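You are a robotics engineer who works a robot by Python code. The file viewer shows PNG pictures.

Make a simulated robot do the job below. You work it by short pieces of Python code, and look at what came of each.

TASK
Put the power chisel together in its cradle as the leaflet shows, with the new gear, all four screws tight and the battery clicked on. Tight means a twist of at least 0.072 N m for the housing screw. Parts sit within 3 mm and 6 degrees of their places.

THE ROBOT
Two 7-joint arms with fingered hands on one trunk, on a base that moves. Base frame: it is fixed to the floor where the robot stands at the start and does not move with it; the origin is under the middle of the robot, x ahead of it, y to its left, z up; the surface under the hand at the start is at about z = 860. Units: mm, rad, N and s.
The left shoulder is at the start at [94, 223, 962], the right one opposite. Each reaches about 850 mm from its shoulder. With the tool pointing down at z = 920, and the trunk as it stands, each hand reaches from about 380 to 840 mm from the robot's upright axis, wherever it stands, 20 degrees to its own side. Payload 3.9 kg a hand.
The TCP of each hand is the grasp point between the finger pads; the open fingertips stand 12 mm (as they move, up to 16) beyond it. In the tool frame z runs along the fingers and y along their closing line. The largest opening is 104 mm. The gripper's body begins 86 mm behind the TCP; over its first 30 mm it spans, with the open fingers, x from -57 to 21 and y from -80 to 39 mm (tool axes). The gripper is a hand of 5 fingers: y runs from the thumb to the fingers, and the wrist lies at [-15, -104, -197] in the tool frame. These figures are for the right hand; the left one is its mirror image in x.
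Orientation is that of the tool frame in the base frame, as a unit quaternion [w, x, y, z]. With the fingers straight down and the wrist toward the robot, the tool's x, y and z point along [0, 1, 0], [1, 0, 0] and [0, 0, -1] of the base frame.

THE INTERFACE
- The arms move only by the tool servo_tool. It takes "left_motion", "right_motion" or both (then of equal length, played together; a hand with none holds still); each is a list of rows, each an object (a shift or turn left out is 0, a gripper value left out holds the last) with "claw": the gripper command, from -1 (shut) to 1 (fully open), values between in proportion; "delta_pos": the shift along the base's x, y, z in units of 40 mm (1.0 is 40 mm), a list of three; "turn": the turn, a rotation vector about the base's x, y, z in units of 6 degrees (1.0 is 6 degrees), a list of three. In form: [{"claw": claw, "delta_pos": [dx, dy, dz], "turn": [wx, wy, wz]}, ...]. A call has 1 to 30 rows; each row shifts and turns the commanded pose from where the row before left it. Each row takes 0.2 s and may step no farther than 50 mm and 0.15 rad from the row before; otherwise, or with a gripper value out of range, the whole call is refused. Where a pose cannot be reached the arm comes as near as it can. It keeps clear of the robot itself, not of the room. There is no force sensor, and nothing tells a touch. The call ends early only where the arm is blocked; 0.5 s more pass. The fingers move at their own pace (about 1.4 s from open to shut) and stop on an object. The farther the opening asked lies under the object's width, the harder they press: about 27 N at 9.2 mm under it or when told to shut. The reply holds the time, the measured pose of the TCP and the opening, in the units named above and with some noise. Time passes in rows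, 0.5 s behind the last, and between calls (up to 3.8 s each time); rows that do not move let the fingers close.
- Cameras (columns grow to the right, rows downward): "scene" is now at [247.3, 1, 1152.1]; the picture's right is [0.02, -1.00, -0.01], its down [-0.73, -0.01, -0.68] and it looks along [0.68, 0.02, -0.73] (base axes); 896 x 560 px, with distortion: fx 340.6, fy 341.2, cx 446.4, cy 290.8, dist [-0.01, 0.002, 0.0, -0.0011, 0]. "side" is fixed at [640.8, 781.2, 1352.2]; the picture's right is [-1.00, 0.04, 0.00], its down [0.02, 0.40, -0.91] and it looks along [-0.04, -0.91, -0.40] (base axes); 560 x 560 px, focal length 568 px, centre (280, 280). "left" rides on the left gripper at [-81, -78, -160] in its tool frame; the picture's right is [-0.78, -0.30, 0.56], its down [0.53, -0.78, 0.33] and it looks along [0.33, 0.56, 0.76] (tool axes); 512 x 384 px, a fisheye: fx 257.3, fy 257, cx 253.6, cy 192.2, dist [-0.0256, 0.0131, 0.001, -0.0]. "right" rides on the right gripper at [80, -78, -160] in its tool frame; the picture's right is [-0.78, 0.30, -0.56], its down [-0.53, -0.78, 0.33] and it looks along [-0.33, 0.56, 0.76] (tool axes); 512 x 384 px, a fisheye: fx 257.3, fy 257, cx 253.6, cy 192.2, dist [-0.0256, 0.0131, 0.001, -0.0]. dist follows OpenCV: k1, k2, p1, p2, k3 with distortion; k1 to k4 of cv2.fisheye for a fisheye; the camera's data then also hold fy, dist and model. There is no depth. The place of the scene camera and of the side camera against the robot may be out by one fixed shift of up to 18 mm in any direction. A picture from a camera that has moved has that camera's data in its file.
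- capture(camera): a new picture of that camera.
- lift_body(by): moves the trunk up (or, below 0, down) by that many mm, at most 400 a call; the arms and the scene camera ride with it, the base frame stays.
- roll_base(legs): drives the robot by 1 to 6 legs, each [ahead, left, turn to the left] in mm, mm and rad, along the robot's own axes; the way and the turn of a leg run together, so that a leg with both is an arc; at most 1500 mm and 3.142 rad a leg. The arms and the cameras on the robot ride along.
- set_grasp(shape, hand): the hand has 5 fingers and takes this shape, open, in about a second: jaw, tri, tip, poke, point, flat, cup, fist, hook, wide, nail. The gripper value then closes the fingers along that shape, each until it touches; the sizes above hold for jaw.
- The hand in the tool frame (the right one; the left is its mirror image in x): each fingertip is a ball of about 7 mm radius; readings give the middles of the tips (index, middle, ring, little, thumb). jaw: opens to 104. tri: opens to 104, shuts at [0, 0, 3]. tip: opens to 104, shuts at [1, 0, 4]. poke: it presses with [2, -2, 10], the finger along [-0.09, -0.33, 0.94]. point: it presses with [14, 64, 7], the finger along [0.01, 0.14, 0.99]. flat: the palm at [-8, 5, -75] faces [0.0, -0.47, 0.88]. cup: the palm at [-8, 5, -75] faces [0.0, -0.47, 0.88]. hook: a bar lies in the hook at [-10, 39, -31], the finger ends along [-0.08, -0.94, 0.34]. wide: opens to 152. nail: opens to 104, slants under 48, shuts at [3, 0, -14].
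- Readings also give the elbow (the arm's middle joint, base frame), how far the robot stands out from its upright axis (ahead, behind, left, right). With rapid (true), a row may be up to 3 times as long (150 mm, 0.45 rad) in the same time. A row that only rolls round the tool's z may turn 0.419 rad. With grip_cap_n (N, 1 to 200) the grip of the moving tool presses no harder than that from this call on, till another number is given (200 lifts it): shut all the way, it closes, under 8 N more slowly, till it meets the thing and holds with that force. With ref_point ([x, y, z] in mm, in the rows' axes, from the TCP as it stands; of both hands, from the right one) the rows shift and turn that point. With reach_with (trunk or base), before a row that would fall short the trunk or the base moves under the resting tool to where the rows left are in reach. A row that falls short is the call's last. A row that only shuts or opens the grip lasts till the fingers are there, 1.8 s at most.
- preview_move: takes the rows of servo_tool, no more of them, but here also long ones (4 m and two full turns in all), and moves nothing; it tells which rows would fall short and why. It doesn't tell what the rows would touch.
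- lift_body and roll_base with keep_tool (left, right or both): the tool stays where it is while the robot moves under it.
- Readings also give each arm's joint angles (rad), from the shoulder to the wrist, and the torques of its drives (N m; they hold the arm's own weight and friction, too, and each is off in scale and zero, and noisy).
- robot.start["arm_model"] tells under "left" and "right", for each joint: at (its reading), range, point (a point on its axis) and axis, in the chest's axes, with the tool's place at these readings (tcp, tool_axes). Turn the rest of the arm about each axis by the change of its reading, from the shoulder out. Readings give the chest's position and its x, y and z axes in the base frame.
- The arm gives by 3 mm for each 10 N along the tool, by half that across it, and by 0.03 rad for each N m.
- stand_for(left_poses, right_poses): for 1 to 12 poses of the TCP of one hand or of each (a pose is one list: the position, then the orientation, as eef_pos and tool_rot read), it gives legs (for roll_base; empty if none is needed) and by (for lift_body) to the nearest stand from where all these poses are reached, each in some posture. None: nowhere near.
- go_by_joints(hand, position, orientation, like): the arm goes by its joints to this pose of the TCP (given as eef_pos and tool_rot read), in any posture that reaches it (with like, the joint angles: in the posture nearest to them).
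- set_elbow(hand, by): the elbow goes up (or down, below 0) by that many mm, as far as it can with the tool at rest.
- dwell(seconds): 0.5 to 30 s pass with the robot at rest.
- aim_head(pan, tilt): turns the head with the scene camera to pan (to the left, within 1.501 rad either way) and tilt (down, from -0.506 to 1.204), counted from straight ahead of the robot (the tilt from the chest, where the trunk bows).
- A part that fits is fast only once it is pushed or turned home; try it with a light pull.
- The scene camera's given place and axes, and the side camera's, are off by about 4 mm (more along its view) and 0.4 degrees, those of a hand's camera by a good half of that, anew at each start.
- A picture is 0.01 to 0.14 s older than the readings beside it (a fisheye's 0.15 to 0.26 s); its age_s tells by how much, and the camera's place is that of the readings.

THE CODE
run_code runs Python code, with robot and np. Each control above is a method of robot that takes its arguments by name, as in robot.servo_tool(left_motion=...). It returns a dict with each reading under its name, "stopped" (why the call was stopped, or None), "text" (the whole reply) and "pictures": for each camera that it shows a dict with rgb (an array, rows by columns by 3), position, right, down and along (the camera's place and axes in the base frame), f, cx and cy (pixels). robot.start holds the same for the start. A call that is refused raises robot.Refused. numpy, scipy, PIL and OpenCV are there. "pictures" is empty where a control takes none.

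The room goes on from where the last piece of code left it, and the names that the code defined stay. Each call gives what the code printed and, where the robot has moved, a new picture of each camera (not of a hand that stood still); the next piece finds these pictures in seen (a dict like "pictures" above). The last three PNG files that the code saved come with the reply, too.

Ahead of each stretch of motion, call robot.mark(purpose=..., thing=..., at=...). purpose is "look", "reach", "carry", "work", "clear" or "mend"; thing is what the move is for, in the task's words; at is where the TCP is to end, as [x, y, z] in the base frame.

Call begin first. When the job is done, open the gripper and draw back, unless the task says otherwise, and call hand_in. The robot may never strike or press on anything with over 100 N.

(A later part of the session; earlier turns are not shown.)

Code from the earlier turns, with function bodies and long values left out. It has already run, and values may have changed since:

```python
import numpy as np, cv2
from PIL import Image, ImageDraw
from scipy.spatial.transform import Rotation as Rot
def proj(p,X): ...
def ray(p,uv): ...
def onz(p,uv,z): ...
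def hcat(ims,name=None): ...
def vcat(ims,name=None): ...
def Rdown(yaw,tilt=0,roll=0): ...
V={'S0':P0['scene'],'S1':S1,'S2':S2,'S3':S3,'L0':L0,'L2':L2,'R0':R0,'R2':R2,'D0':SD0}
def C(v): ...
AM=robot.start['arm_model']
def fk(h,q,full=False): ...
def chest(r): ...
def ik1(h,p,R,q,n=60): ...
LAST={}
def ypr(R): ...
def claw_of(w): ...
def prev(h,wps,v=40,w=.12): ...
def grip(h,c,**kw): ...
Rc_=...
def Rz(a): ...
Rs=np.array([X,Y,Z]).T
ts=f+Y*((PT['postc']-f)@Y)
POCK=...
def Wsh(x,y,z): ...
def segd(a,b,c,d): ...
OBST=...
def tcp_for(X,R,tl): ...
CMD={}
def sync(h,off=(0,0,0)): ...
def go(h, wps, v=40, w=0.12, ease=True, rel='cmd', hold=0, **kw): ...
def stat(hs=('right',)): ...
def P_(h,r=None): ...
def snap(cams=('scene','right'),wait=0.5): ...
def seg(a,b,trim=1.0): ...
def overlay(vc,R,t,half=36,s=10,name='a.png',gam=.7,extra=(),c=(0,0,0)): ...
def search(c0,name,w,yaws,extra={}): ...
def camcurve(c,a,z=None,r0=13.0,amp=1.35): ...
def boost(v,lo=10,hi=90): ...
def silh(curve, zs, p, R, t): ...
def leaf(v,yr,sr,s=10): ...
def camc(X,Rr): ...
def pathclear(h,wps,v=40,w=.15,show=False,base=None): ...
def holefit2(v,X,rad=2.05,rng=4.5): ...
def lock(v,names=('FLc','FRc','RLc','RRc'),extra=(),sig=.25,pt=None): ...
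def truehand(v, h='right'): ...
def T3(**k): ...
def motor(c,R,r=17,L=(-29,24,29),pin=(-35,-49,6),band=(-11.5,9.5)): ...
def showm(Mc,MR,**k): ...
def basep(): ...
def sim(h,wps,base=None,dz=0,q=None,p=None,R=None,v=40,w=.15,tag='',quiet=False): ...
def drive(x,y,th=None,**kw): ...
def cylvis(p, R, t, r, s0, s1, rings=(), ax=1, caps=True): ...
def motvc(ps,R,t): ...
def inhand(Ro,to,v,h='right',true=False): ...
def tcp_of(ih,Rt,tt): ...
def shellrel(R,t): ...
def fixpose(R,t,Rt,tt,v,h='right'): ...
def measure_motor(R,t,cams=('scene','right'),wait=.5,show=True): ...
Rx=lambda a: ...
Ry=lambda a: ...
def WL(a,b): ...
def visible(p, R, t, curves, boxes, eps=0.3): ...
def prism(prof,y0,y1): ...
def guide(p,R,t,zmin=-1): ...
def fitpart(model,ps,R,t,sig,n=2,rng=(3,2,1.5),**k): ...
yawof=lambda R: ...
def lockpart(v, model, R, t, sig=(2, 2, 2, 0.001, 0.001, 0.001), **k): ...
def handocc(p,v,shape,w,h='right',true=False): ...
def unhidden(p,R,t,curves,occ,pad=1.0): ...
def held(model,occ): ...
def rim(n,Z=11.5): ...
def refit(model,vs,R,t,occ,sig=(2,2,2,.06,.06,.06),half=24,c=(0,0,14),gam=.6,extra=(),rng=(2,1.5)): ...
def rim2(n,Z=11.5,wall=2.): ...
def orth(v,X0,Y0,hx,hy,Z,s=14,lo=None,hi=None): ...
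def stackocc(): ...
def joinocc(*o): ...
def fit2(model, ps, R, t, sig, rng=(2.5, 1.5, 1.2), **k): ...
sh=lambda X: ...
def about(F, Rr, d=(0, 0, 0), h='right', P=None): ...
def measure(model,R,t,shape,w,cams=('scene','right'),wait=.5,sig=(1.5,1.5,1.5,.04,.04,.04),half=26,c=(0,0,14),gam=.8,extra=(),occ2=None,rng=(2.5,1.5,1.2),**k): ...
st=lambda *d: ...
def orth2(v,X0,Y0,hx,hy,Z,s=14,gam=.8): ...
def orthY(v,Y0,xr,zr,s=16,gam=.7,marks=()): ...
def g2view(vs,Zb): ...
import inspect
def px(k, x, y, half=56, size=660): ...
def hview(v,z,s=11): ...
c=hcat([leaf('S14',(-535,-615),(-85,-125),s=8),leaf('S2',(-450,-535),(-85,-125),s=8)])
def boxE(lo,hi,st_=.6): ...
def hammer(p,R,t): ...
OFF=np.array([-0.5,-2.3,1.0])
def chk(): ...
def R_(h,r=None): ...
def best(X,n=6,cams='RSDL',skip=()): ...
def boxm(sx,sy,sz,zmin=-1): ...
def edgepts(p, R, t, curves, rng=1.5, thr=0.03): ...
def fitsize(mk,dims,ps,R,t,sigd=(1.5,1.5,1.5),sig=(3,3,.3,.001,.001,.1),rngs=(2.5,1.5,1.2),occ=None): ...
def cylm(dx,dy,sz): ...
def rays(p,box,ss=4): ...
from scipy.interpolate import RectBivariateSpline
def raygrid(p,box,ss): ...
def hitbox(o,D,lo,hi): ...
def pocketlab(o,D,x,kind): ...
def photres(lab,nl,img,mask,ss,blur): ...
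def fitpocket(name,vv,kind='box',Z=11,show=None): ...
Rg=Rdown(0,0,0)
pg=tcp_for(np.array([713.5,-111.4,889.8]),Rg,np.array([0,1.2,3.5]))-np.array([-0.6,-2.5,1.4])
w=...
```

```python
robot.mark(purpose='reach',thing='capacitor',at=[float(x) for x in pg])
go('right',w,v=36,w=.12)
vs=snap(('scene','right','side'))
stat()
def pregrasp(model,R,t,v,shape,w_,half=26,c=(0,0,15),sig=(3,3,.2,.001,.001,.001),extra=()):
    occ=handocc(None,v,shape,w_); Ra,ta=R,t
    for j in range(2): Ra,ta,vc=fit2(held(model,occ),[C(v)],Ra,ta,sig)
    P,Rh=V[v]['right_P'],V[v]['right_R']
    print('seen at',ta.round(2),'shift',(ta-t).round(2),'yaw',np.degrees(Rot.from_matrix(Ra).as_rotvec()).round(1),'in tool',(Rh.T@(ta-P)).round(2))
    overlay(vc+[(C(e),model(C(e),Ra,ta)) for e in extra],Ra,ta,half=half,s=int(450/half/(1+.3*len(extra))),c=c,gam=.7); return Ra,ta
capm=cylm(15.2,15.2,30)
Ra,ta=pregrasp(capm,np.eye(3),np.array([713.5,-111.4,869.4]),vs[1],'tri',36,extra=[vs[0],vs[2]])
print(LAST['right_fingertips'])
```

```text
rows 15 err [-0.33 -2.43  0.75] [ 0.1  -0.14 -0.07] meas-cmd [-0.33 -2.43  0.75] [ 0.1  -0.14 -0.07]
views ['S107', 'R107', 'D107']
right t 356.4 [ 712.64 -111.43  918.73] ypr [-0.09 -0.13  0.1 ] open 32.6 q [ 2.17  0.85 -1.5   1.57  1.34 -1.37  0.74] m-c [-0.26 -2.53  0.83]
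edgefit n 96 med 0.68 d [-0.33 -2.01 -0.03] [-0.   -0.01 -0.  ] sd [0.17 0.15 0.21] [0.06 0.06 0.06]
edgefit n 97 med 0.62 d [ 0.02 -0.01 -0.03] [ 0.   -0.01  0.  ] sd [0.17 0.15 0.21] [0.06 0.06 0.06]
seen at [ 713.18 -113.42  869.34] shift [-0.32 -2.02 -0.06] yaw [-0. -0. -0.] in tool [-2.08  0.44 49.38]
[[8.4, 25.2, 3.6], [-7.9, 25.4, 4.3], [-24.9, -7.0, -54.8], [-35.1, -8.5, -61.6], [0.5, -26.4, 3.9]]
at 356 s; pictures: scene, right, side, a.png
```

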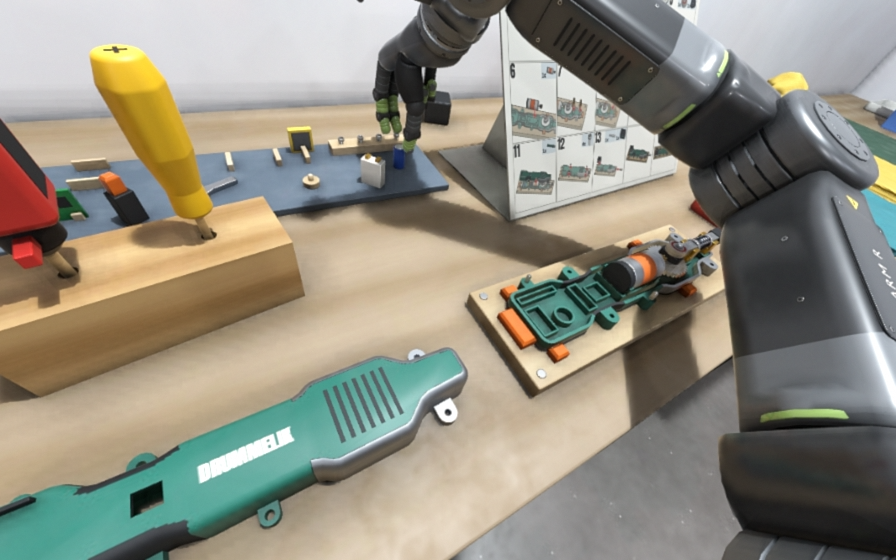

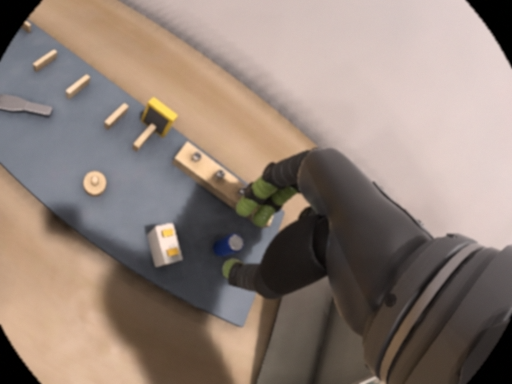

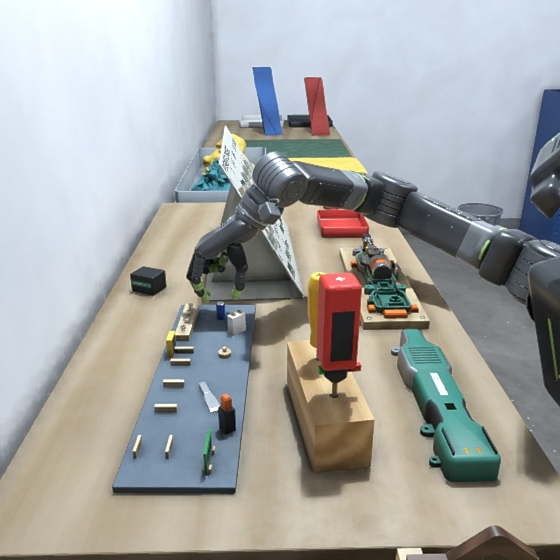

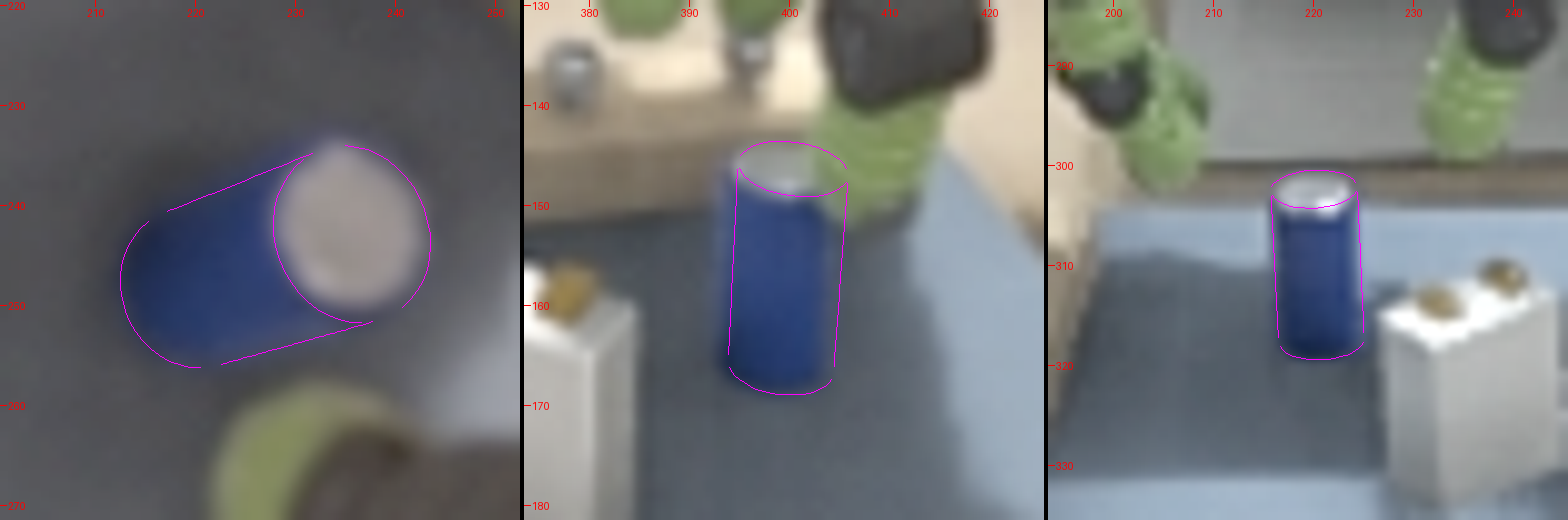

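```python
p,R=CMD['right']
go('right',[(p+[-0.3,-1.6,-8],R,None),(p+[-0.3,-1.6,-25.3],R,claw_of(28))],v=12)
grip('right',-1,grip_cap_n=12)
stat(); print(LAST['right_fingertips'])
robot.mark(purpose='carry',thing='capacitor',at=[float(x) for x in Wsh(-11,180,27)])
p,R=CMD['right']
go('right',[(p+[-3,0,45],R,None)],v=18)
vs=snap(('scene','right','side'))
stat(); print(LAST['right_fingertips'])
occ=handocc(None,vs[1],'tri',12)
Ra,ta=np.eye(3),np.array([713.3-3,-112.8,869.4+45])
for j in range(2): Ra,ta,vc=fit2(held(capm,occ),[C(v) for v in vs],Ra,ta,(2,2,2,.1,.1,.001))
print(ta,np.degrees(Rot.from_matrix(Ra).as_rotvec())); ihC=inhand(Ra,ta,vs[1]); print(ihC[1])
overlay(vc,Ra,ta,half=30,s=10,c=(0,0,15),gam=.7)
```

```text
rows 3 err [-1.13 -2.48  0.53] [ 0.17  0.09 -0.05] meas-cmd [-1.13 -2.48  0.53] [ 0.17  0.09 -0.05]
right t 358.7 [ 711.59 -112.5   893.6 ] ypr [-0.02  0.1   0.19] open 7.1 q [ 2.15  0.88 -1.55  1.61  1.32 -1.32  0.76] m-c [-1.01 -2.    1.  ]
[[8.4, 8.8, 3.7], [-9.1, 10.9, 3.4], [-24.9, -7.0, -54.8], [-36.1, -8.0, -61.2], [-0.2, -14.1, 2.1]]
rows 5 err [-0.33 -2.65  0.21] [ 0.16 -0.02 -0.07] meas-cmd [-0.33 -2.65  0.21] [ 0.16 -0.02 -0.07]
views ['S108', 'R108', 'D108']
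right t 360.7 [ 709.31 -113.08  937.84] ypr [-0.07 -0.04  0.15] open 5.5 q [ 2.21  0.85 -1.5   1.56  1.37 -1.41  0.72] m-c [-0.29 -2.58  0.24]
[[9.5, 7.9, 4.8], [-8.5, 10.4, 3.4], [-24.7, -4.9, -64.7], [-37.2, -6.2, -70.1], [-1.1, -12.7, 2.6]]
edgefit n 179 med 0.59 d [-1.23 -2.34  0.81] [-3.39  1.52 -0.  ] sd [0.25 0.2  0.22] [0.5  0.55 0.06]
edgefit n 176 med 0.57 d [-0.1  -0.01 -0.03] [-0.2   0.27 -0.  ] sd [0.26 0.19 0.22] [0.49 0.56 0.06]
[ 708.96 -115.15  915.19] [-3.59  1.79 -0.01]
[-2.14 -0.36 22.65]
at 361 s; pictures: scene, right, side, a.png
```

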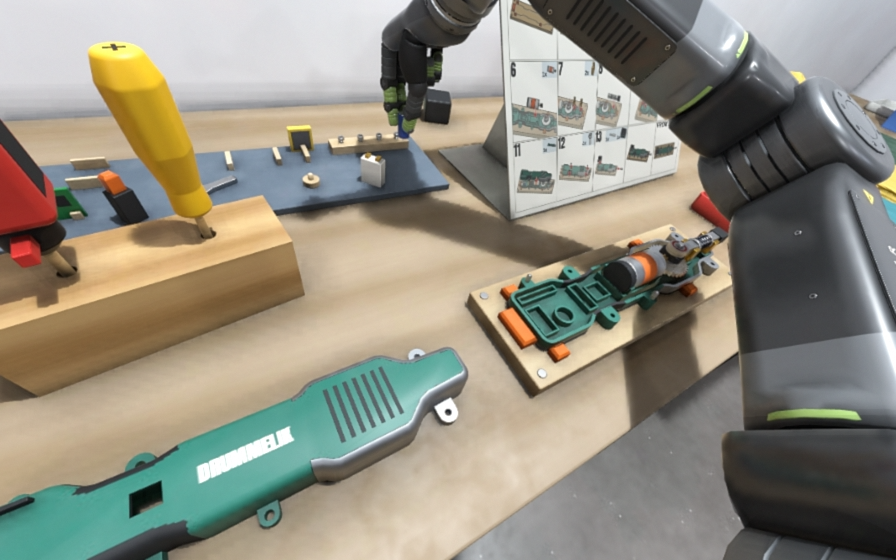

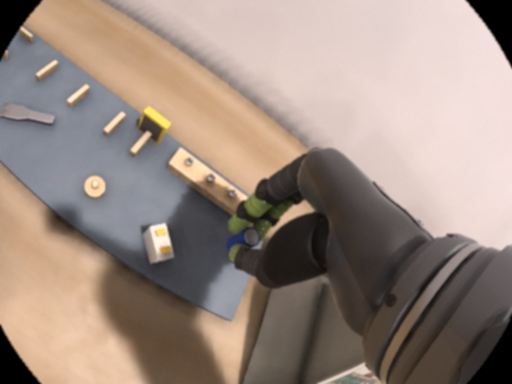

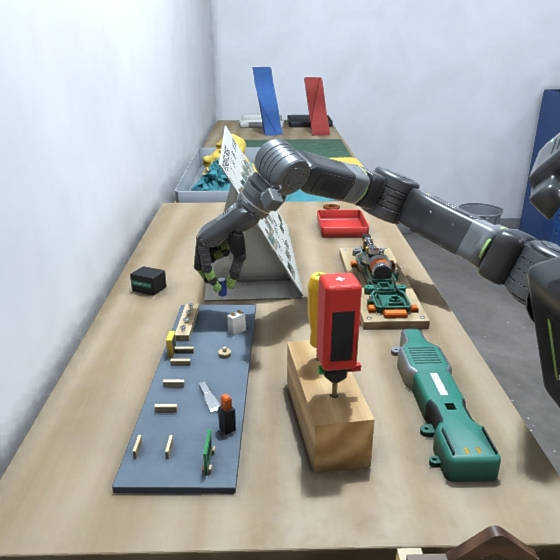

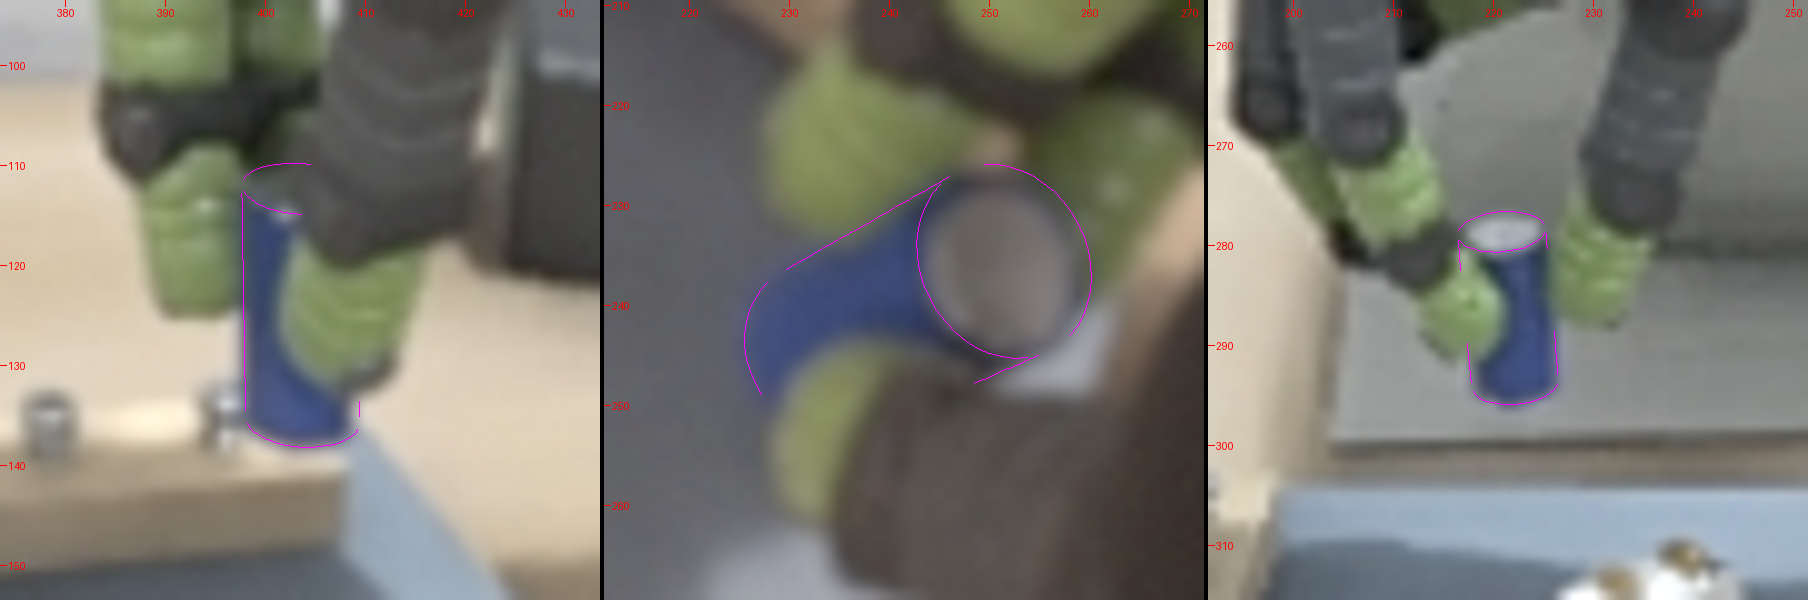

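```python
pt,Rt=tcp_of(ihC,Rx(-1)@Ry(.5),Wsh(-10.1,179.8,16.5)); print(sh(pt),ypr(Rt))
p,R=CMD['right']
w=[(np.array([600,-112,955.]),Rt,None),(np.array([450,-130,950.]),Rt,None),(pt-OFF+[4,0,16],Rt,None),(pt-OFF,Rt,None)]
sim('right',w)
go('right',w,v=32,w=.1)
vs,Rm,tm=measure(capm,ihC,None,'tri',10,half=28,c=(0,0,10),sig=(2,2,2,.05,.05,.001))
```

```text
[-10.28 180.85  39.23] [-0.1  -1.32  2.74]
 rows 9 ikerr 0.054 margin (0.0, 4, 8) {'leafL': (32, 'little', 1)} q [ 2.33  1.57 -1.15  2.51  1.79 -1.67  0.99] elbow [ 177. -402.  974.]
rows 12 err [ 9.71 -0.44 18.92] [ 0.09 -0.25 -0.09] meas-cmd [ 9.71 -0.44 18.92] [ 0.09 -0.25 -0.09]
views ['S109', 'R109']
S109 2 holes; px before [-0.1 -0.2  0.4  0. ] after [-0.2 -0.1  0.2  0.1]
R109 1 holes; px before [-0.3 -0. ] after [-0. -0.]
expected shell xyz [  0.21 180.74  33.94] rot xyz deg [-0.86  0.59  0.96]
edgefit n 91 med 0.52 d [0.07 1.49 0.13] [ 2.46  0.61 -0.  ] sd [0.27 0.21 0.31] [0.49 0.5  0.06]
shell xyz [  0.26 182.23  34.04] rot xyz deg [1.6  1.21 0.95]
hand [  0.07 181.73  56.67] true-cmd [ 9.87 -1.62 18.44] open 6.3 torques [5.38, -4.13, 3.02, -2.58, -0.31, 0.59, -0.03]
at 364 s; pictures: scene, right, side, a.png
```

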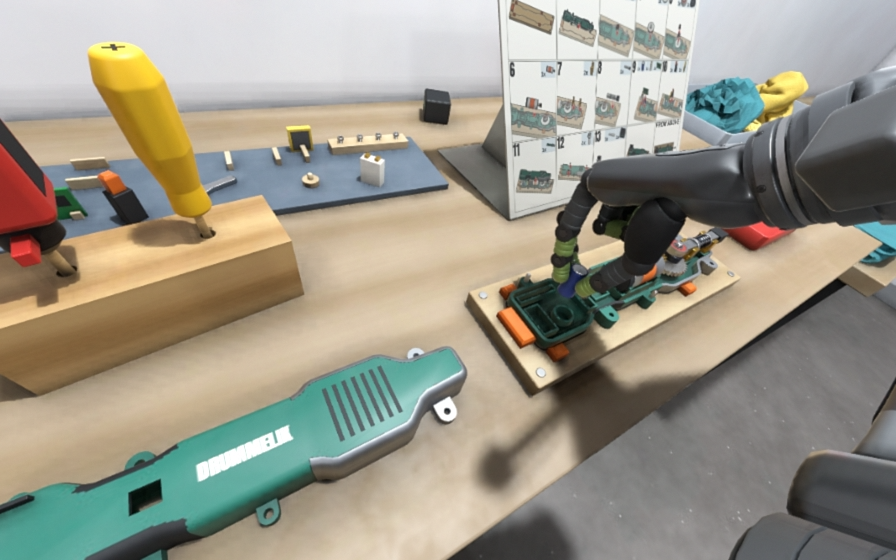

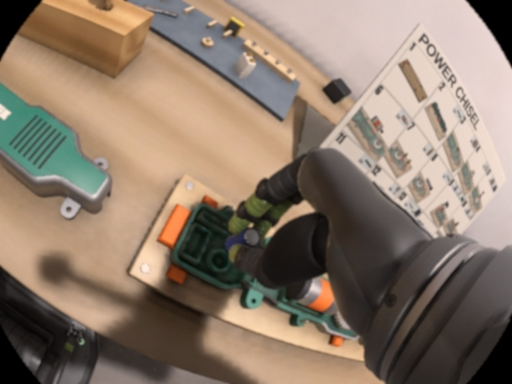

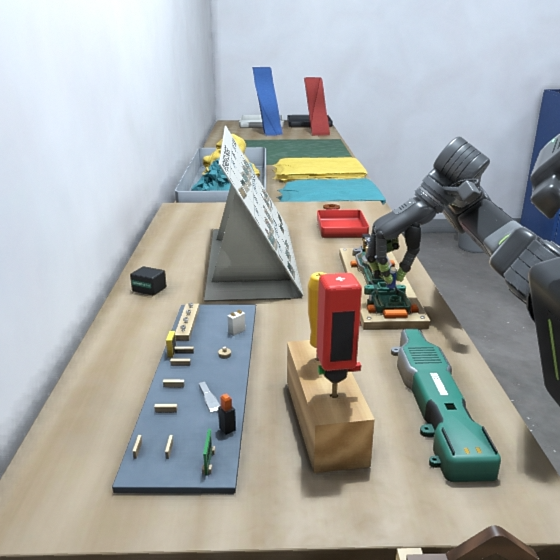

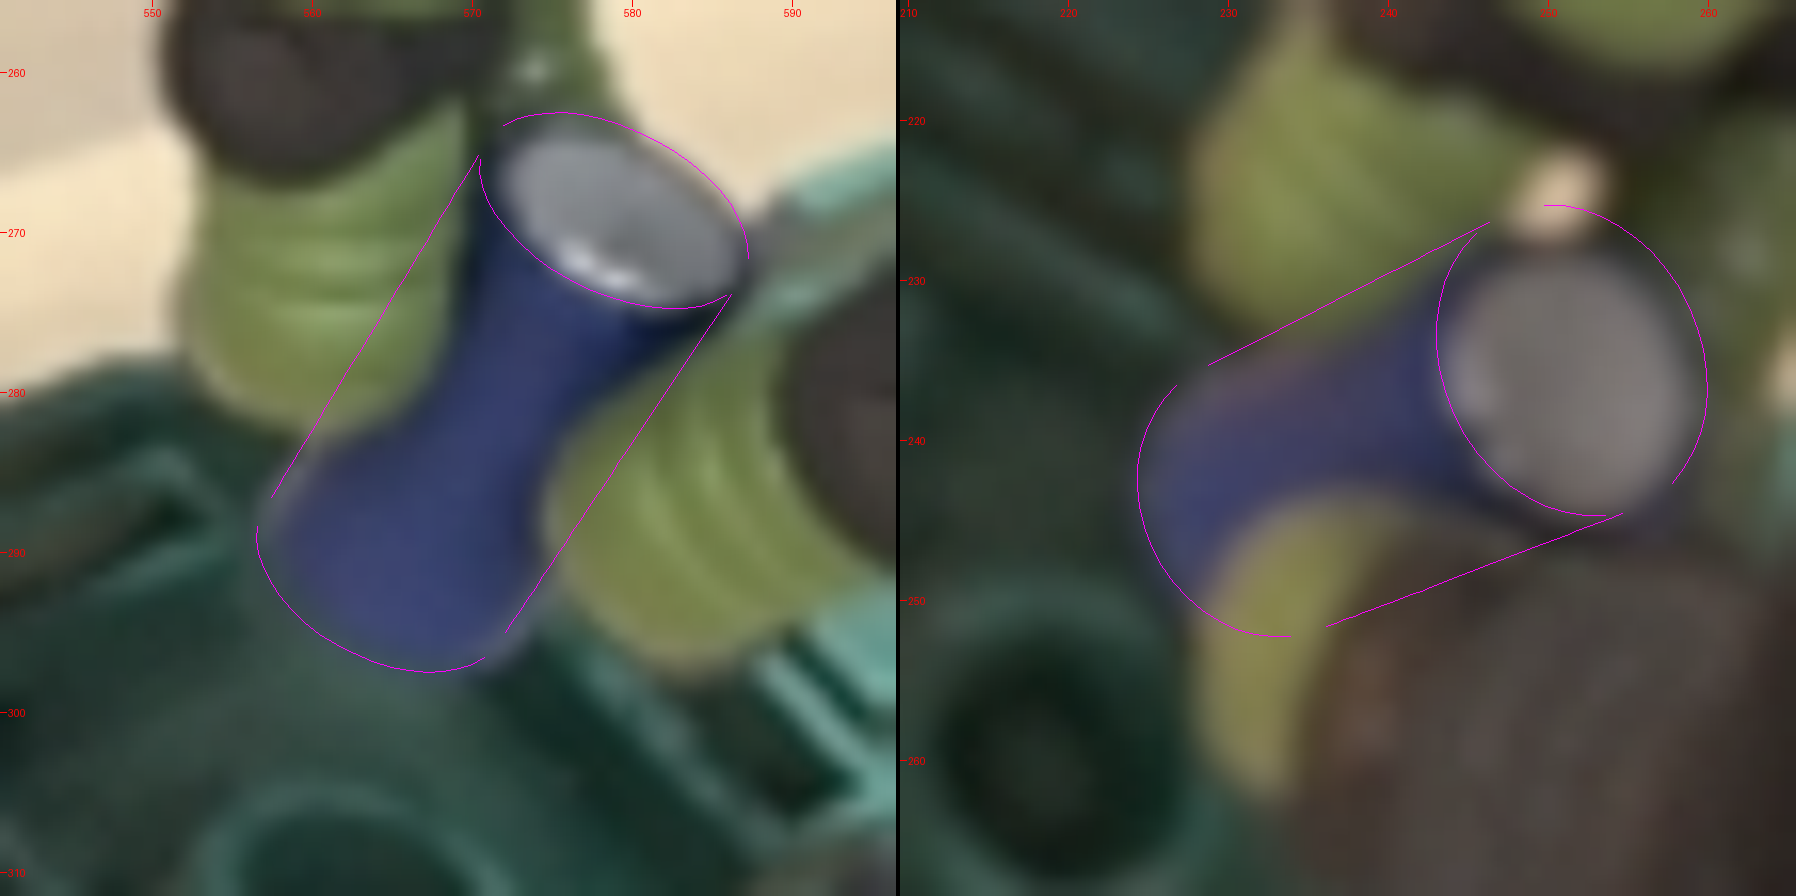

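```python
print(LAST['stopped'],LAST['right_joint angles'],LAST['chest position'],LAST['trunk travel left (down, up)'],LAST['stands out'])
print(np.array(AM['right']['range']).T, np.array(AM['left']['range']).T)
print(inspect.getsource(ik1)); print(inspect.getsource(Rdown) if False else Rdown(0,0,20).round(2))
c,Rc_=chest(LAST); print([ (Rc_@fk(h,np.array(LAST[h+'_joint angles']),True)[2][1]+c).round() for h in('left','right')])
```

```text
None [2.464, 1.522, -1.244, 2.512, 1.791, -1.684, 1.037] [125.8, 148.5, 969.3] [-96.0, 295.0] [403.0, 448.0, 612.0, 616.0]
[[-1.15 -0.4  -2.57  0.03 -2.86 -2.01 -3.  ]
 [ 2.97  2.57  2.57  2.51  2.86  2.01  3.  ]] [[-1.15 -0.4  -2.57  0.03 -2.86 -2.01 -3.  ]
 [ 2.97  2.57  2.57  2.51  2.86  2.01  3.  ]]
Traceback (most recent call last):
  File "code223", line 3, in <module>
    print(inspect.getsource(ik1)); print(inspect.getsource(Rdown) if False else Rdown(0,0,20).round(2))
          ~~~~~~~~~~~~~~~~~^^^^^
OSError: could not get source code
at 364 s; pictures: none, as the robot has not moved
```

```python
c,Rc_=chest(LAST); print([ (Rc_@fk(h,np.array(LAST[h+'_joint angles']),True)[2][1]+c).round() for h in('left','right')], LAST['left_joint angles'])
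print(Rdown(0,0,20).round(2))
QR=np.array([2.17,0.85,-1.5,1.57,1.34,-1.37,0.74])
def pose(h,X,R,base,dz=0,q=None):
    c,Rc_=chest(LAST); c=c+np.r_[np.array(base)-basep()[:2],dz]; q=QR.copy() if q is None else q.copy(); s=1 if h=='right' else -1
    if h=='left' and q is not None and np.allclose(q,QR): q=QL.copy()
    f=fk(h,q); p0,R0=Rc_@f[0]+c,Rc_@f[1]; X=np.array(X,float); rv=Rot.from_matrix(R@R0.T).as_rotvec()
    for a in np.linspace(.1,1,10): q,e=ik1(h,Rc_.T@(p0+a*(X-p0)-c),Rc_.T@Rot.from_rotvec(a*rv).as_matrix()@R0,q)
    lo,hi=np.array(AM[h]['range']).T; m=np.minimum(q-lo,hi-q); pts=fk(h,q,True)[2]@Rc_.T+c; T=lambda v:X+R@(np.array(v)*[s,1,1])
    parts={'fore':(pts[3],pts[5],48),'upper':(pts[1],pts[3],55),'palm':(pts[5],T([-15,-20,-95]),45),'little':(T([-46,-30,-110]),T([-46,18,-62]),13),'cam':(T([60,-85,-175]),T([80,-78,-160]),24)}
    cl=min((segd(vv[0],vv[1],np.array(a,float),np.array(b,float))-vv[2]-ro,on,k) for on,(a,b,ro) in OBST.items() for k,vv in parts.items())
    return dict(e=e,m=m.min(),j=m.argmin()+1,cl=cl,q=q,el=pts[3])
def ps(r): return '%s m%.2f(j%d) cl%4d %s/%s'%('ok ' if r['e']<.005 else 'NO ',r['m'],r['j'],r['cl'][0],r['cl'][1],r['cl'][2])
QL=np.array(LAST['left_joint angles'])
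# mirrored start for the left arm
best_=None
for sg in [(1,1,-1,1,-1,1,-1),(1,1,1,1,1,1,1),(1,1,-1,1,-1,-1,-1),(1,1,-1,1,-1,-1,1),(1,1,1,1,1,-1,1)]:
    a=fk('right',QR); b=fk('left',QR*np.array(sg)); print(sg,a[0].round(),b[0].round())
```

```text
[array([162., 372., 958.]), array([161., -74., 958.])] [2.616, 1.522, -0.949, 1.888, 1.948, -1.738, 0.267]
[[ 0.    1.    0.  ]
 [ 0.94  0.    0.34]
 [ 0.34  0.   -0.94]]
(1, 1, -1, 1, -1, 1, -1) [ 573. -254.  130.] [ 145.  742. -165.]
(1, 1, 1, 1, 1, 1, 1) [ 573. -254.  130.] [573. 256. 130.]
(1, 1, -1, 1, -1, -1, -1) [ 573. -254.  130.] [-174.  695.  131.]
(1, 1, -1, 1, -1, -1, 1) [ 573. -254.  130.] [-144.  716.  168.]
(1, 1, 1, 1, 1, -1, 1) [ 573. -254.  130.] [282. 182. 441.]
at 364 s; pictures: none, as the robot has not moved
```

```python
QL=QR.copy()
jobs=[('cap place','right',(395.6,-139.7,903),Rdown(0)),
('blk pick -47','right',(684.4,-60,899),Rdown(-46.7)),('blk pick 43','right',(684.4,-60,899),Rdown(43.3)),('blk pick 133','right',(684.4,-60,899),Rdown(133.3)),
('blk place 89','right',(400,-112.8,912),Rdown(89)),('blk place 0','right',(400,-112.8,912),Rdown(-1)),
('pcb pick L r-15','left',(710,257,895),Rdown(-3,0,-15)),('pcb place L r-15','left',(426.7,-130.3,905),Rdown(-1,0,-15)),
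('sw pick L -65','left',(692,197,900),Rdown(-65)),('sw place L -91','left',(404.4,-197,915),Rdown(-91)),('sw place L -1','left',(404.4,-197,915),Rdown(-1,0,-15)),
('sw pick R 115','right',(692,197,900),Rdown(115)),('sw place R 89','right',(404.4,-197,915),Rdown(89)),
('flt pick R','right',(785.7,2.8,897),Rdown(-4.5)),('flt place R','right',(404.9,-175,905),Rdown(89))]
for base in [(69,147),(10,147),(20,60),(0,0),(10,-80)]:
    print('BASE',base)
    for n,h,X,R in jobs: print('  %-18s'%n,ps(pose(h,X,R,base)))
```

```text
BASE (69, 147)
  cap place          NO  m0.00(j4) cl 171 leafL/little
  blk pick -47       ok  m0.17(j6) cl  75 ydrv/fore
  blk pick 43        ok  m0.77(j6) cl  41 leafL/palm
  blk pick 133       ok  m0.00(j5) cl   9 leafL/cam
  blk place 89       ok  m0.33(j4) cl 169 leafL/palm
  blk place 0        NO  m0.00(j4) cl 177 leafL/little
  pcb pick L r-15    ok  m0.79(j6) cl  26 rdrv/cam
  pcb place L r-15   ok  m0.00(j2) cl  62 rdrv/upper
  sw pick L -65      ok  m0.75(j6) cl -10 rdrv/cam
  sw place L -91     NO  m0.00(j2) cl  79 rdrv/upper
  sw place L -1      NO  m0.00(j2) cl  91 rdrv/upper
  sw pick R 115      ok  m0.11(j4) cl  13 ydrv/fore
  sw place R 89      ok  m0.31(j6) cl 145 leafL/little
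  flt pick R         ok  m0.67(j6) cl  91 leafL/fore
  flt place R        ok  m0.38(j6) cl 145 leafL/little
BASE (10, 147)
  cap place          ok  m0.06(j4) cl 171 leafL/little
  blk pick -47       ok  m0.26(j6) cl  75 ydrv/fore
  blk pick 43        ok  m0.75(j6) cl  41 leafL/palm
  blk pick 133       NO  m0.00(j4) cl   9 leafL/cam
  blk place 89       ok  m0.49(j6) cl 169 leafL/palm
  blk place 0        ok  m0.06(j4) cl 177 leafL/little
  pcb pick L r-15    ok  m0.83(j6) cl  26 rdrv/cam
  pcb place L r-15   ok  m0.03(j2) cl  95 rdrv/upper
  sw pick L -65      ok  m0.70(j6) cl -10 rdrv/cam
  sw place L -91     NO  m0.00(j2) cl 116 rdrv/fore
  sw place L -1      NO  m0.00(j2) cl 120 rdrv/upper
  sw pick R 115      NO  m0.34(j6) cl  31 ydrv/fore
  sw place R 89      ok  m0.32(j6) cl 145 leafL/little
  flt pick R         ok  m0.66(j2) cl 111 ydrv/fore
  flt place R        ok  m0.38(j6) cl 145 leafL/little
BASE (20, 60)
  cap place          NO  m0.00(j4) cl 171 leafL/little
  blk pick -47       ok  m0.21(j6) cl  75 ydrv/fore
  blk pick 43        ok  m0.79(j6) cl  41 leafL/palm
  blk pick 133       NO  m0.04(j6) cl   9 leafL/cam
  blk place 89       ok  m0.39(j4) cl 169 leafL/palm
  blk place 0        ok  m0.02(j4) cl 177 leafL/little
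  pcb pick L r-15    ok  m0.84(j6) cl  26 rdrv/cam
  pcb place L r-15   ok  m0.28(j2) cl  61 rdrv/upper
  sw pick L -65      ok  m0.65(j6) cl -10 rdrv/cam
  sw place L -91     ok  m0.20(j2) cl  49 rdrv/upper
  sw place L -1      ok  m0.07(j2) cl  91 rdrv/upper
  sw pick R 115      NO  m0.00(j4) cl  26 ydrv/fore
  sw place R 89      ok  m0.49(j6) cl 145 leafL/little
  flt pick R         ok  m0.48(j2) cl 111 leafL/fore
  flt place R        ok  m0.45(j4) cl 145 leafL/little
BASE (0, 0)
  cap place          ok  m0.07(j4) cl 171 leafL/little
  blk pick -47       ok  m0.23(j6) cl  75 ydrv/fore
  blk pick 43        ok  m0.80(j2) cl  41 leafL/palm
  blk pick 133       NO  m0.00(j4) cl   9 leafL/cam
  blk place 89       ok  m0.44(j4) cl 169 leafL/palm
  blk place 0        ok  m0.13(j4) cl 177 leafL/little
  pcb pick L r-15    ok  m0.85(j6) cl  26 rdrv/cam
  pcb place L r-15   ok  m0.45(j6) cl  73 rdrv/upper
  sw pick L -65      ok  m0.58(j6) cl -10 rdrv/cam
  sw place L -91     ok  m0.38(j2) cl  58 rdrv/upper
  sw place L -1      ok  m0.26(j2) cl  91 rdrv/upper
  sw pick R 115      NO  m0.23(j2) cl  50 ydrv/palm
  sw place R 89      ok  m0.49(j4) cl 145 leafL/little
  flt pick R         NO  m0.00(j4) cl  88 ydrv/fore
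  flt place R        ok  m0.46(j4) cl 145 leafL/little
BASE (10, -80)
  cap place          ok  m0.15(j4) cl 171 leafL/little
  blk pick -47       ok  m0.22(j2) cl  75 ydrv/fore
  blk pick 43        ok  m0.64(j2) cl  41 leafL/fore
  blk pick 133       NO  m0.00(j4) cl   3 leafL/fore
  blk place 89       ok  m0.44(j4) cl 169 leafL/palm
  blk place 0        ok  m0.23(j4) cl 177 leafL/little
  pcb pick L r-15    ok  m0.82(j6) cl  26 rdrv/cam
  pcb place L r-15   ok  m0.35(j4) cl  74 rdrv/upper
  sw pick L -65      ok  m0.50(j6) cl -10 rdrv/cam
  sw place L -91     ok  m0.62(j2) cl  51 rdrv/upper
  sw place L -1      ok  m0.41(j6) cl  79 rdrv/upper
  sw pick R 115      NO  m0.21(j2) cl  55 ydrv/cam
  sw place R 89      ok  m0.42(j4) cl 145 leafL/little
  flt pick R         NO  m0.00(j2) cl 109 leafL/fore
  flt place R        ok  m0.41(j4) cl 145 leafL/little
at 364 s; pictures: none, as the robot has not moved
```

```python
print(CMD['right'][0],P_('right'))
for y in (25,35,45,55):
    print(y,ps(pose('right',(395.6,-139.7,903),Rdown(y),basep()[:2],q=np.array(LAST['right_joint angles']))))
```

```text
[ 396.01 -136.17  916.23] [ 405.94 -138.01  934.8 ]
25 ok  m0.02(j4) cl 157 leafL/little
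35 ok  m0.07(j4) cl 154 leafL/little
45 ok  m0.12(j4) cl 152 leafL/little
55 ok  m0.18(j4) cl 152 leafL/little
at 364 s; pictures: none, as the robot has not moved
```

```python
sync('right',OFF); print(CMD['right'][0])
ihC=inhand(Rm,tm,'R109',true=True)
Rtg=Rz(45)@Rx(.5)@Ry(.3)
pt,Rt=tcp_of(ihC,Rtg,Wsh(-9,180,34)); print(sh(pt),ypr(Rt))
robot.mark(purpose='carry',thing='capacitor',at=[float(x) for x in Wsh(-10,180,27)])
go('right',[(pt-OFF,Rt,None)],v=20,w=.13)
print(LAST['text'][:300]); stat()
```

```text
[ 405.44 -140.31  935.8 ]
[ -9.35 179.56  56.62] [44.95 -2.13  1.78]
rows 8 err [0.29 2.48 0.41] [ 0.01  0.09 -0.12] meas-cmd [0.29 2.48 0.41] [ 0.01  0.09 -0.12]
time: 366.6
left_eef_pos: [401.1, 533.9, 1136.7]
left_tool_rot: [0.178, 0.802, 0.556, 0.126]
left_opening: 103.7
left_shape: jaw
left_fingertips: [[-5.4, 57.5, 2.8], [11.2, 58.9, 3.7], [27.6, 59.7, -0.2], [43.1, 56.5, -18.9], [0.2, -58.9, 1.5]]
left_joint angles: [2.616, 1.522, -0.949, 1.888, 1.948,
right t 366.6 [ 397.22 -134.99  934.04] ypr [44.83 -2.07  1.85] open 5.4 q [ 2.36  1.66 -1.28  2.34  2.12 -1.44  0.06] m-c [0.29 2.48 0.41]
at 367 s; pictures: scene, right, side
```

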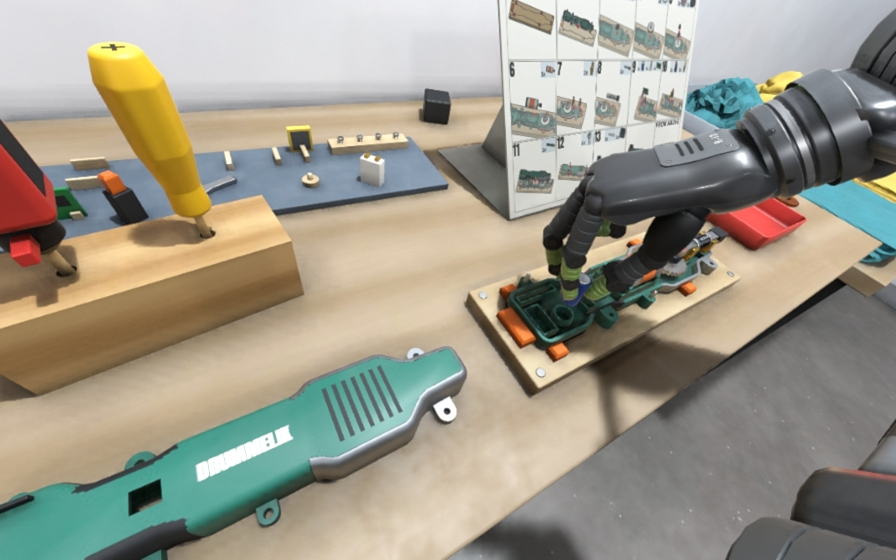

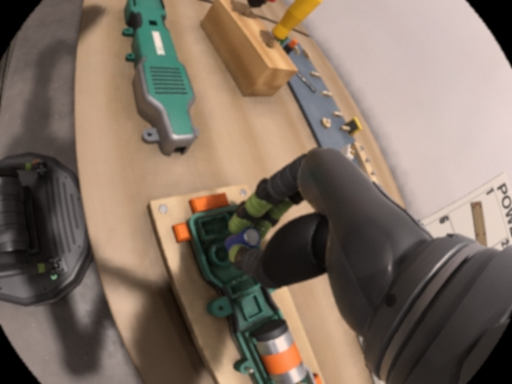

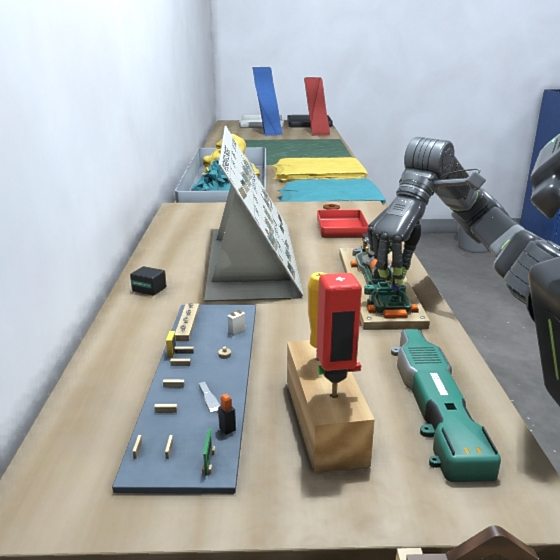

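```python
sync('right',-OFF); print(P_('right')-CMD['right'][0])
pt,Rt=tcp_of(ihC,Rtg,Wsh(-10.1,179.8,15.5))
go('right',[(pt-OFF+[0,0,8],Rt,None),(pt-OFF,Rt,None)],v=8,w=.1)
vs,Rm,tm=measure(capm,ihC,None,'tri',8,half=28,c=(0,0,8),sig=(2,2,2,.04,.04,.001))
```

```text
[-0.5 -2.3  1. ]
rows 3 err [ 0.3  -2.27  0.42] [-0.07  0.18  0.28] meas-cmd [ 0.3  -2.27  0.42] [-0.07  0.18  0.28]
views ['S110', 'R110']
S110 2 holes; px before [ 0.1 -0.1  0.2  0. ] after [-0.  -0.1  0.1  0.1]
R110 1 holes; px before [-0.5  0.8] after [-0.  0.]
expected shell xyz [-10.34 179.19  14.76] rot xyz deg [ 0.35  0.69 46.34]
edgefit n 91 med 0.77 d [-0.78 -1.28 -1.18] [-2.05  3.58  0.  ] sd [0.2  0.19 0.28] [0.48 0.58 0.06]
shell xyz [ -9.97 177.75  13.57] rot xyz deg [-3.03  3.25 46.34]
hand [-10.61 178.78  37.38] true-cmd [-0.67 -2.87  0.26] open 5.3 torques [4.41, -3.16, 3.93, -1.87, 0.21, 0.98, -0.01]
at 368 s; pictures: scene, right, side, a.png
```

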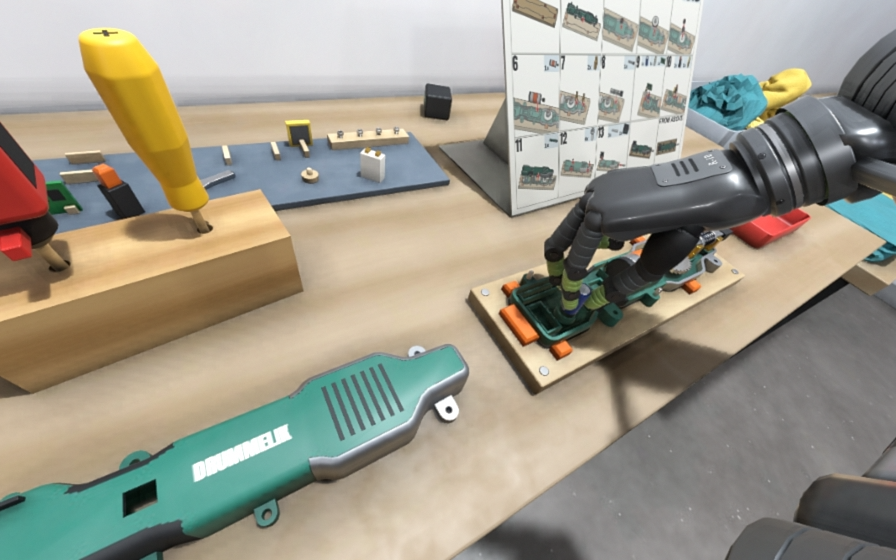

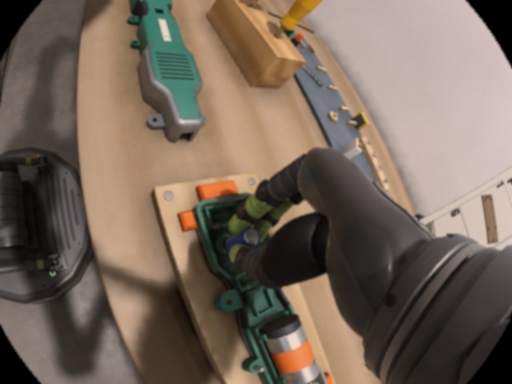

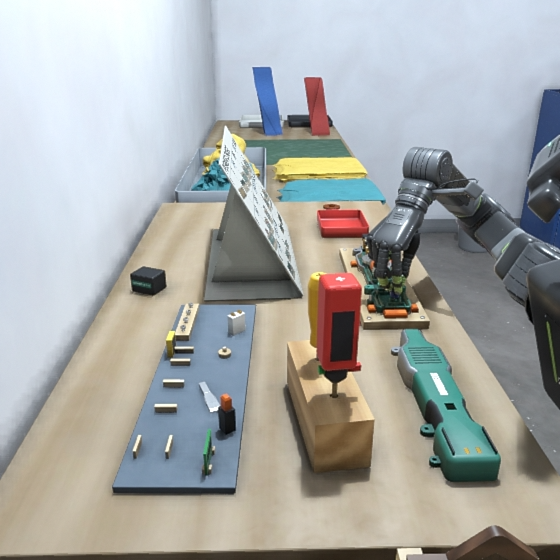

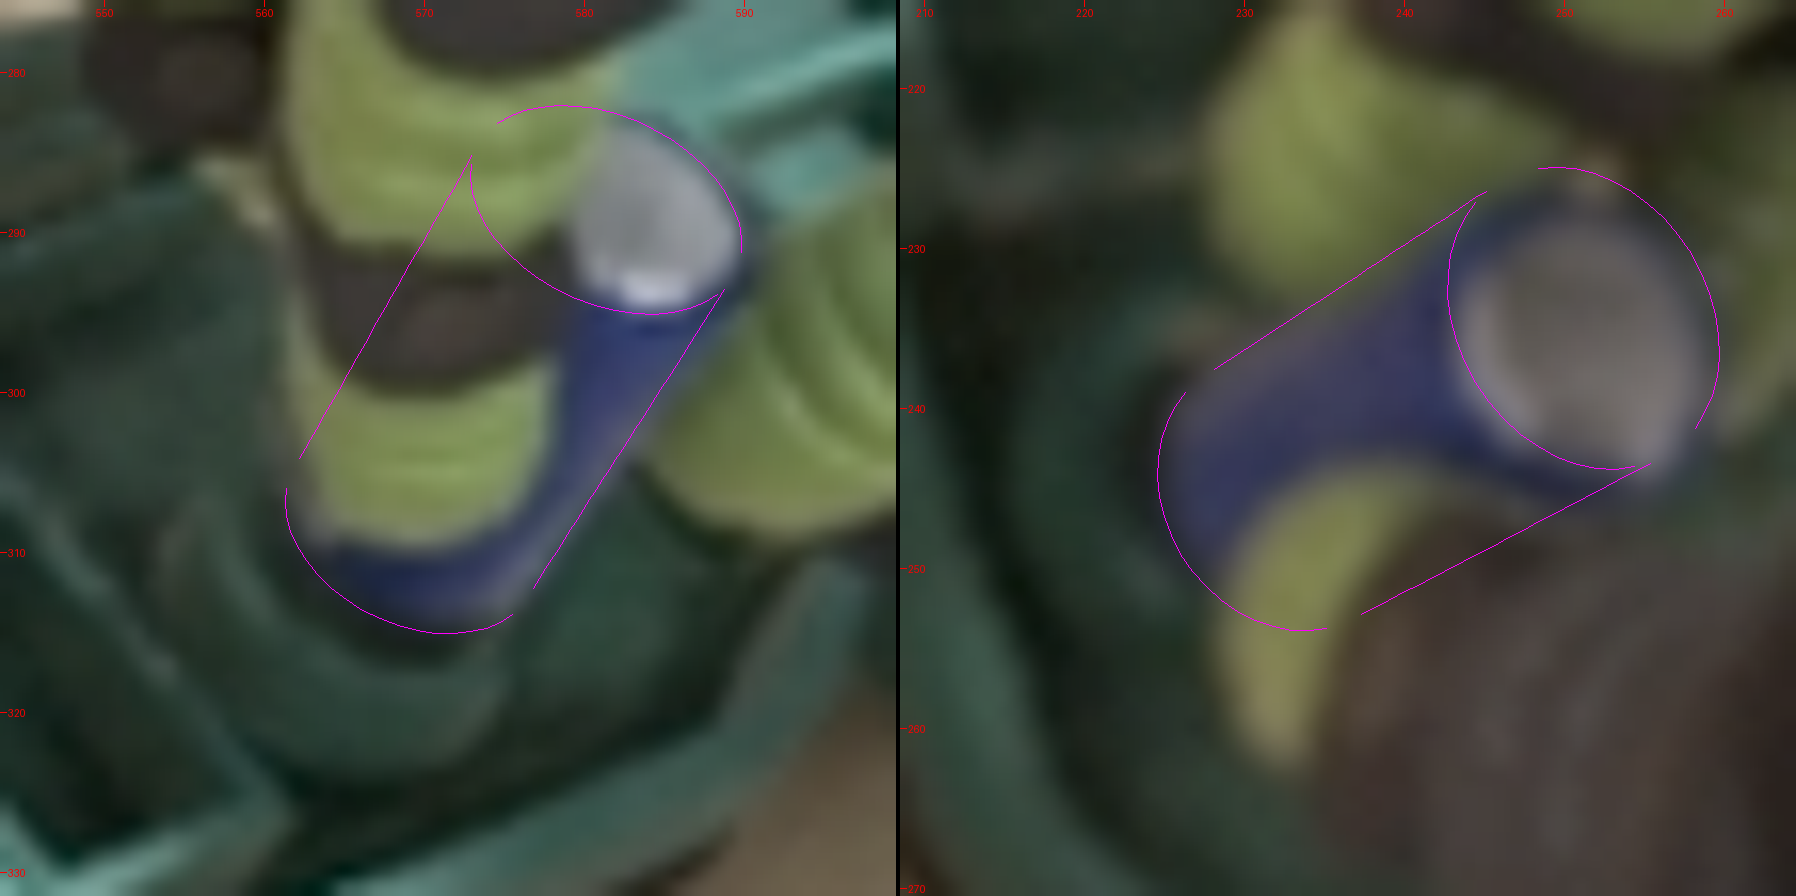

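```python
def pocketlines(names=('cap','blk','pcb','flt','sw'),Z=11.5,wt=2.1):
    L=[]
    for n in names:
        X,Y,sx,sy=POCK[n]
        for e in (0,wt):
            if n=='cap': a=np.linspace(0,2*np.pi,60); P=np.c_[X+(sx/2+e)*np.cos(a),Y+(sx/2+e)*np.sin(a),Z+0*a]
            else:
                cs=[(X+a*(sx/2+e),Y+b*(sy/2+e),Z) for a,b in((-1,-1),(1,-1),(1,1),(-1,1),(-1,-1))]; P=np.vstack([seg(cs[i],cs[i+1],2) for i in range(4)])
            L.append(ts+P@Rs.T)
    return L
def show(v,X,half,s,sets,gam=.6,stretch=True):
    p=C(v); uv=proj(p,np.array(X,float)); r=int(np.ceil(half*p['f']/np.linalg.norm(p['position']-X))); u0,v0=int(uv[0])-r,int(uv[1])-r
    im=Image.fromarray(p['rgb']).crop((u0,v0,u0+2*r,v0+2*r)); k=s/(2*r); a=np.array(im.resize((s,s),Image.BICUBIC)).astype(float)
    a=np.clip(a/(np.percentile(a,92) if stretch else 255),0,1)**gam; im=Image.fromarray((255*a).astype(np.uint8)); d=ImageDraw.Draw(im)
    for col,curves in sets:
        for cv in curves:
            q=(proj(p,np.array(cv))-[u0,v0]+.5)*k
            for x in q[::1]: d.point((x[0],x[1]),fill=col); d.point((x[0]+1,x[1]),fill=col)
    for x in range((u0//10+1)*10,u0+2*r,10): d.line([((x-u0+.5)*k,0),((x-u0+.5)*k,6)],fill=(255,0,0)); d.text(((x-u0+.5)*k+2,5),str(x),fill=(255,0,0))
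    for y in range((v0//10+1)*10,v0+2*r,10): d.line([(0,(y-v0+.5)*k),(6,(y-v0+.5)*k)],fill=(255,0,0)); d.text((8,(y-v0+.5)*k-5),str(y),fill=(255,0,0))
    d.text((s-50,s-14),v,fill=(255,255,0)); return im
def mcurves(model,v,R,t): return [t+c@R.T for c in model(C(v),R,t)]
def expect(ih,v):
    P,Rh=truehand(v); return Rh@ih[0],P+Rh@ih[1]
Re,te=expect(ihC,'R110'); Rq,tq=expect(ihC,'R109')
vcat([hcat([show(v,Wsh(-10,182,18),32,660,[((255,255,0),pocketlines()),((255,0,255),mcurves(capm,v,Re,te))]) for v in ('S110','R110')]),
      hcat([show(v,Wsh(-6,182,28),32,660,[((255,255,0),pocketlines()),((255,0,255),mcurves(capm,v,Rq,tq))]) for v in ('S109','R109')])],'a.png')
```

```text
at 368 s; pictures: a.png
```

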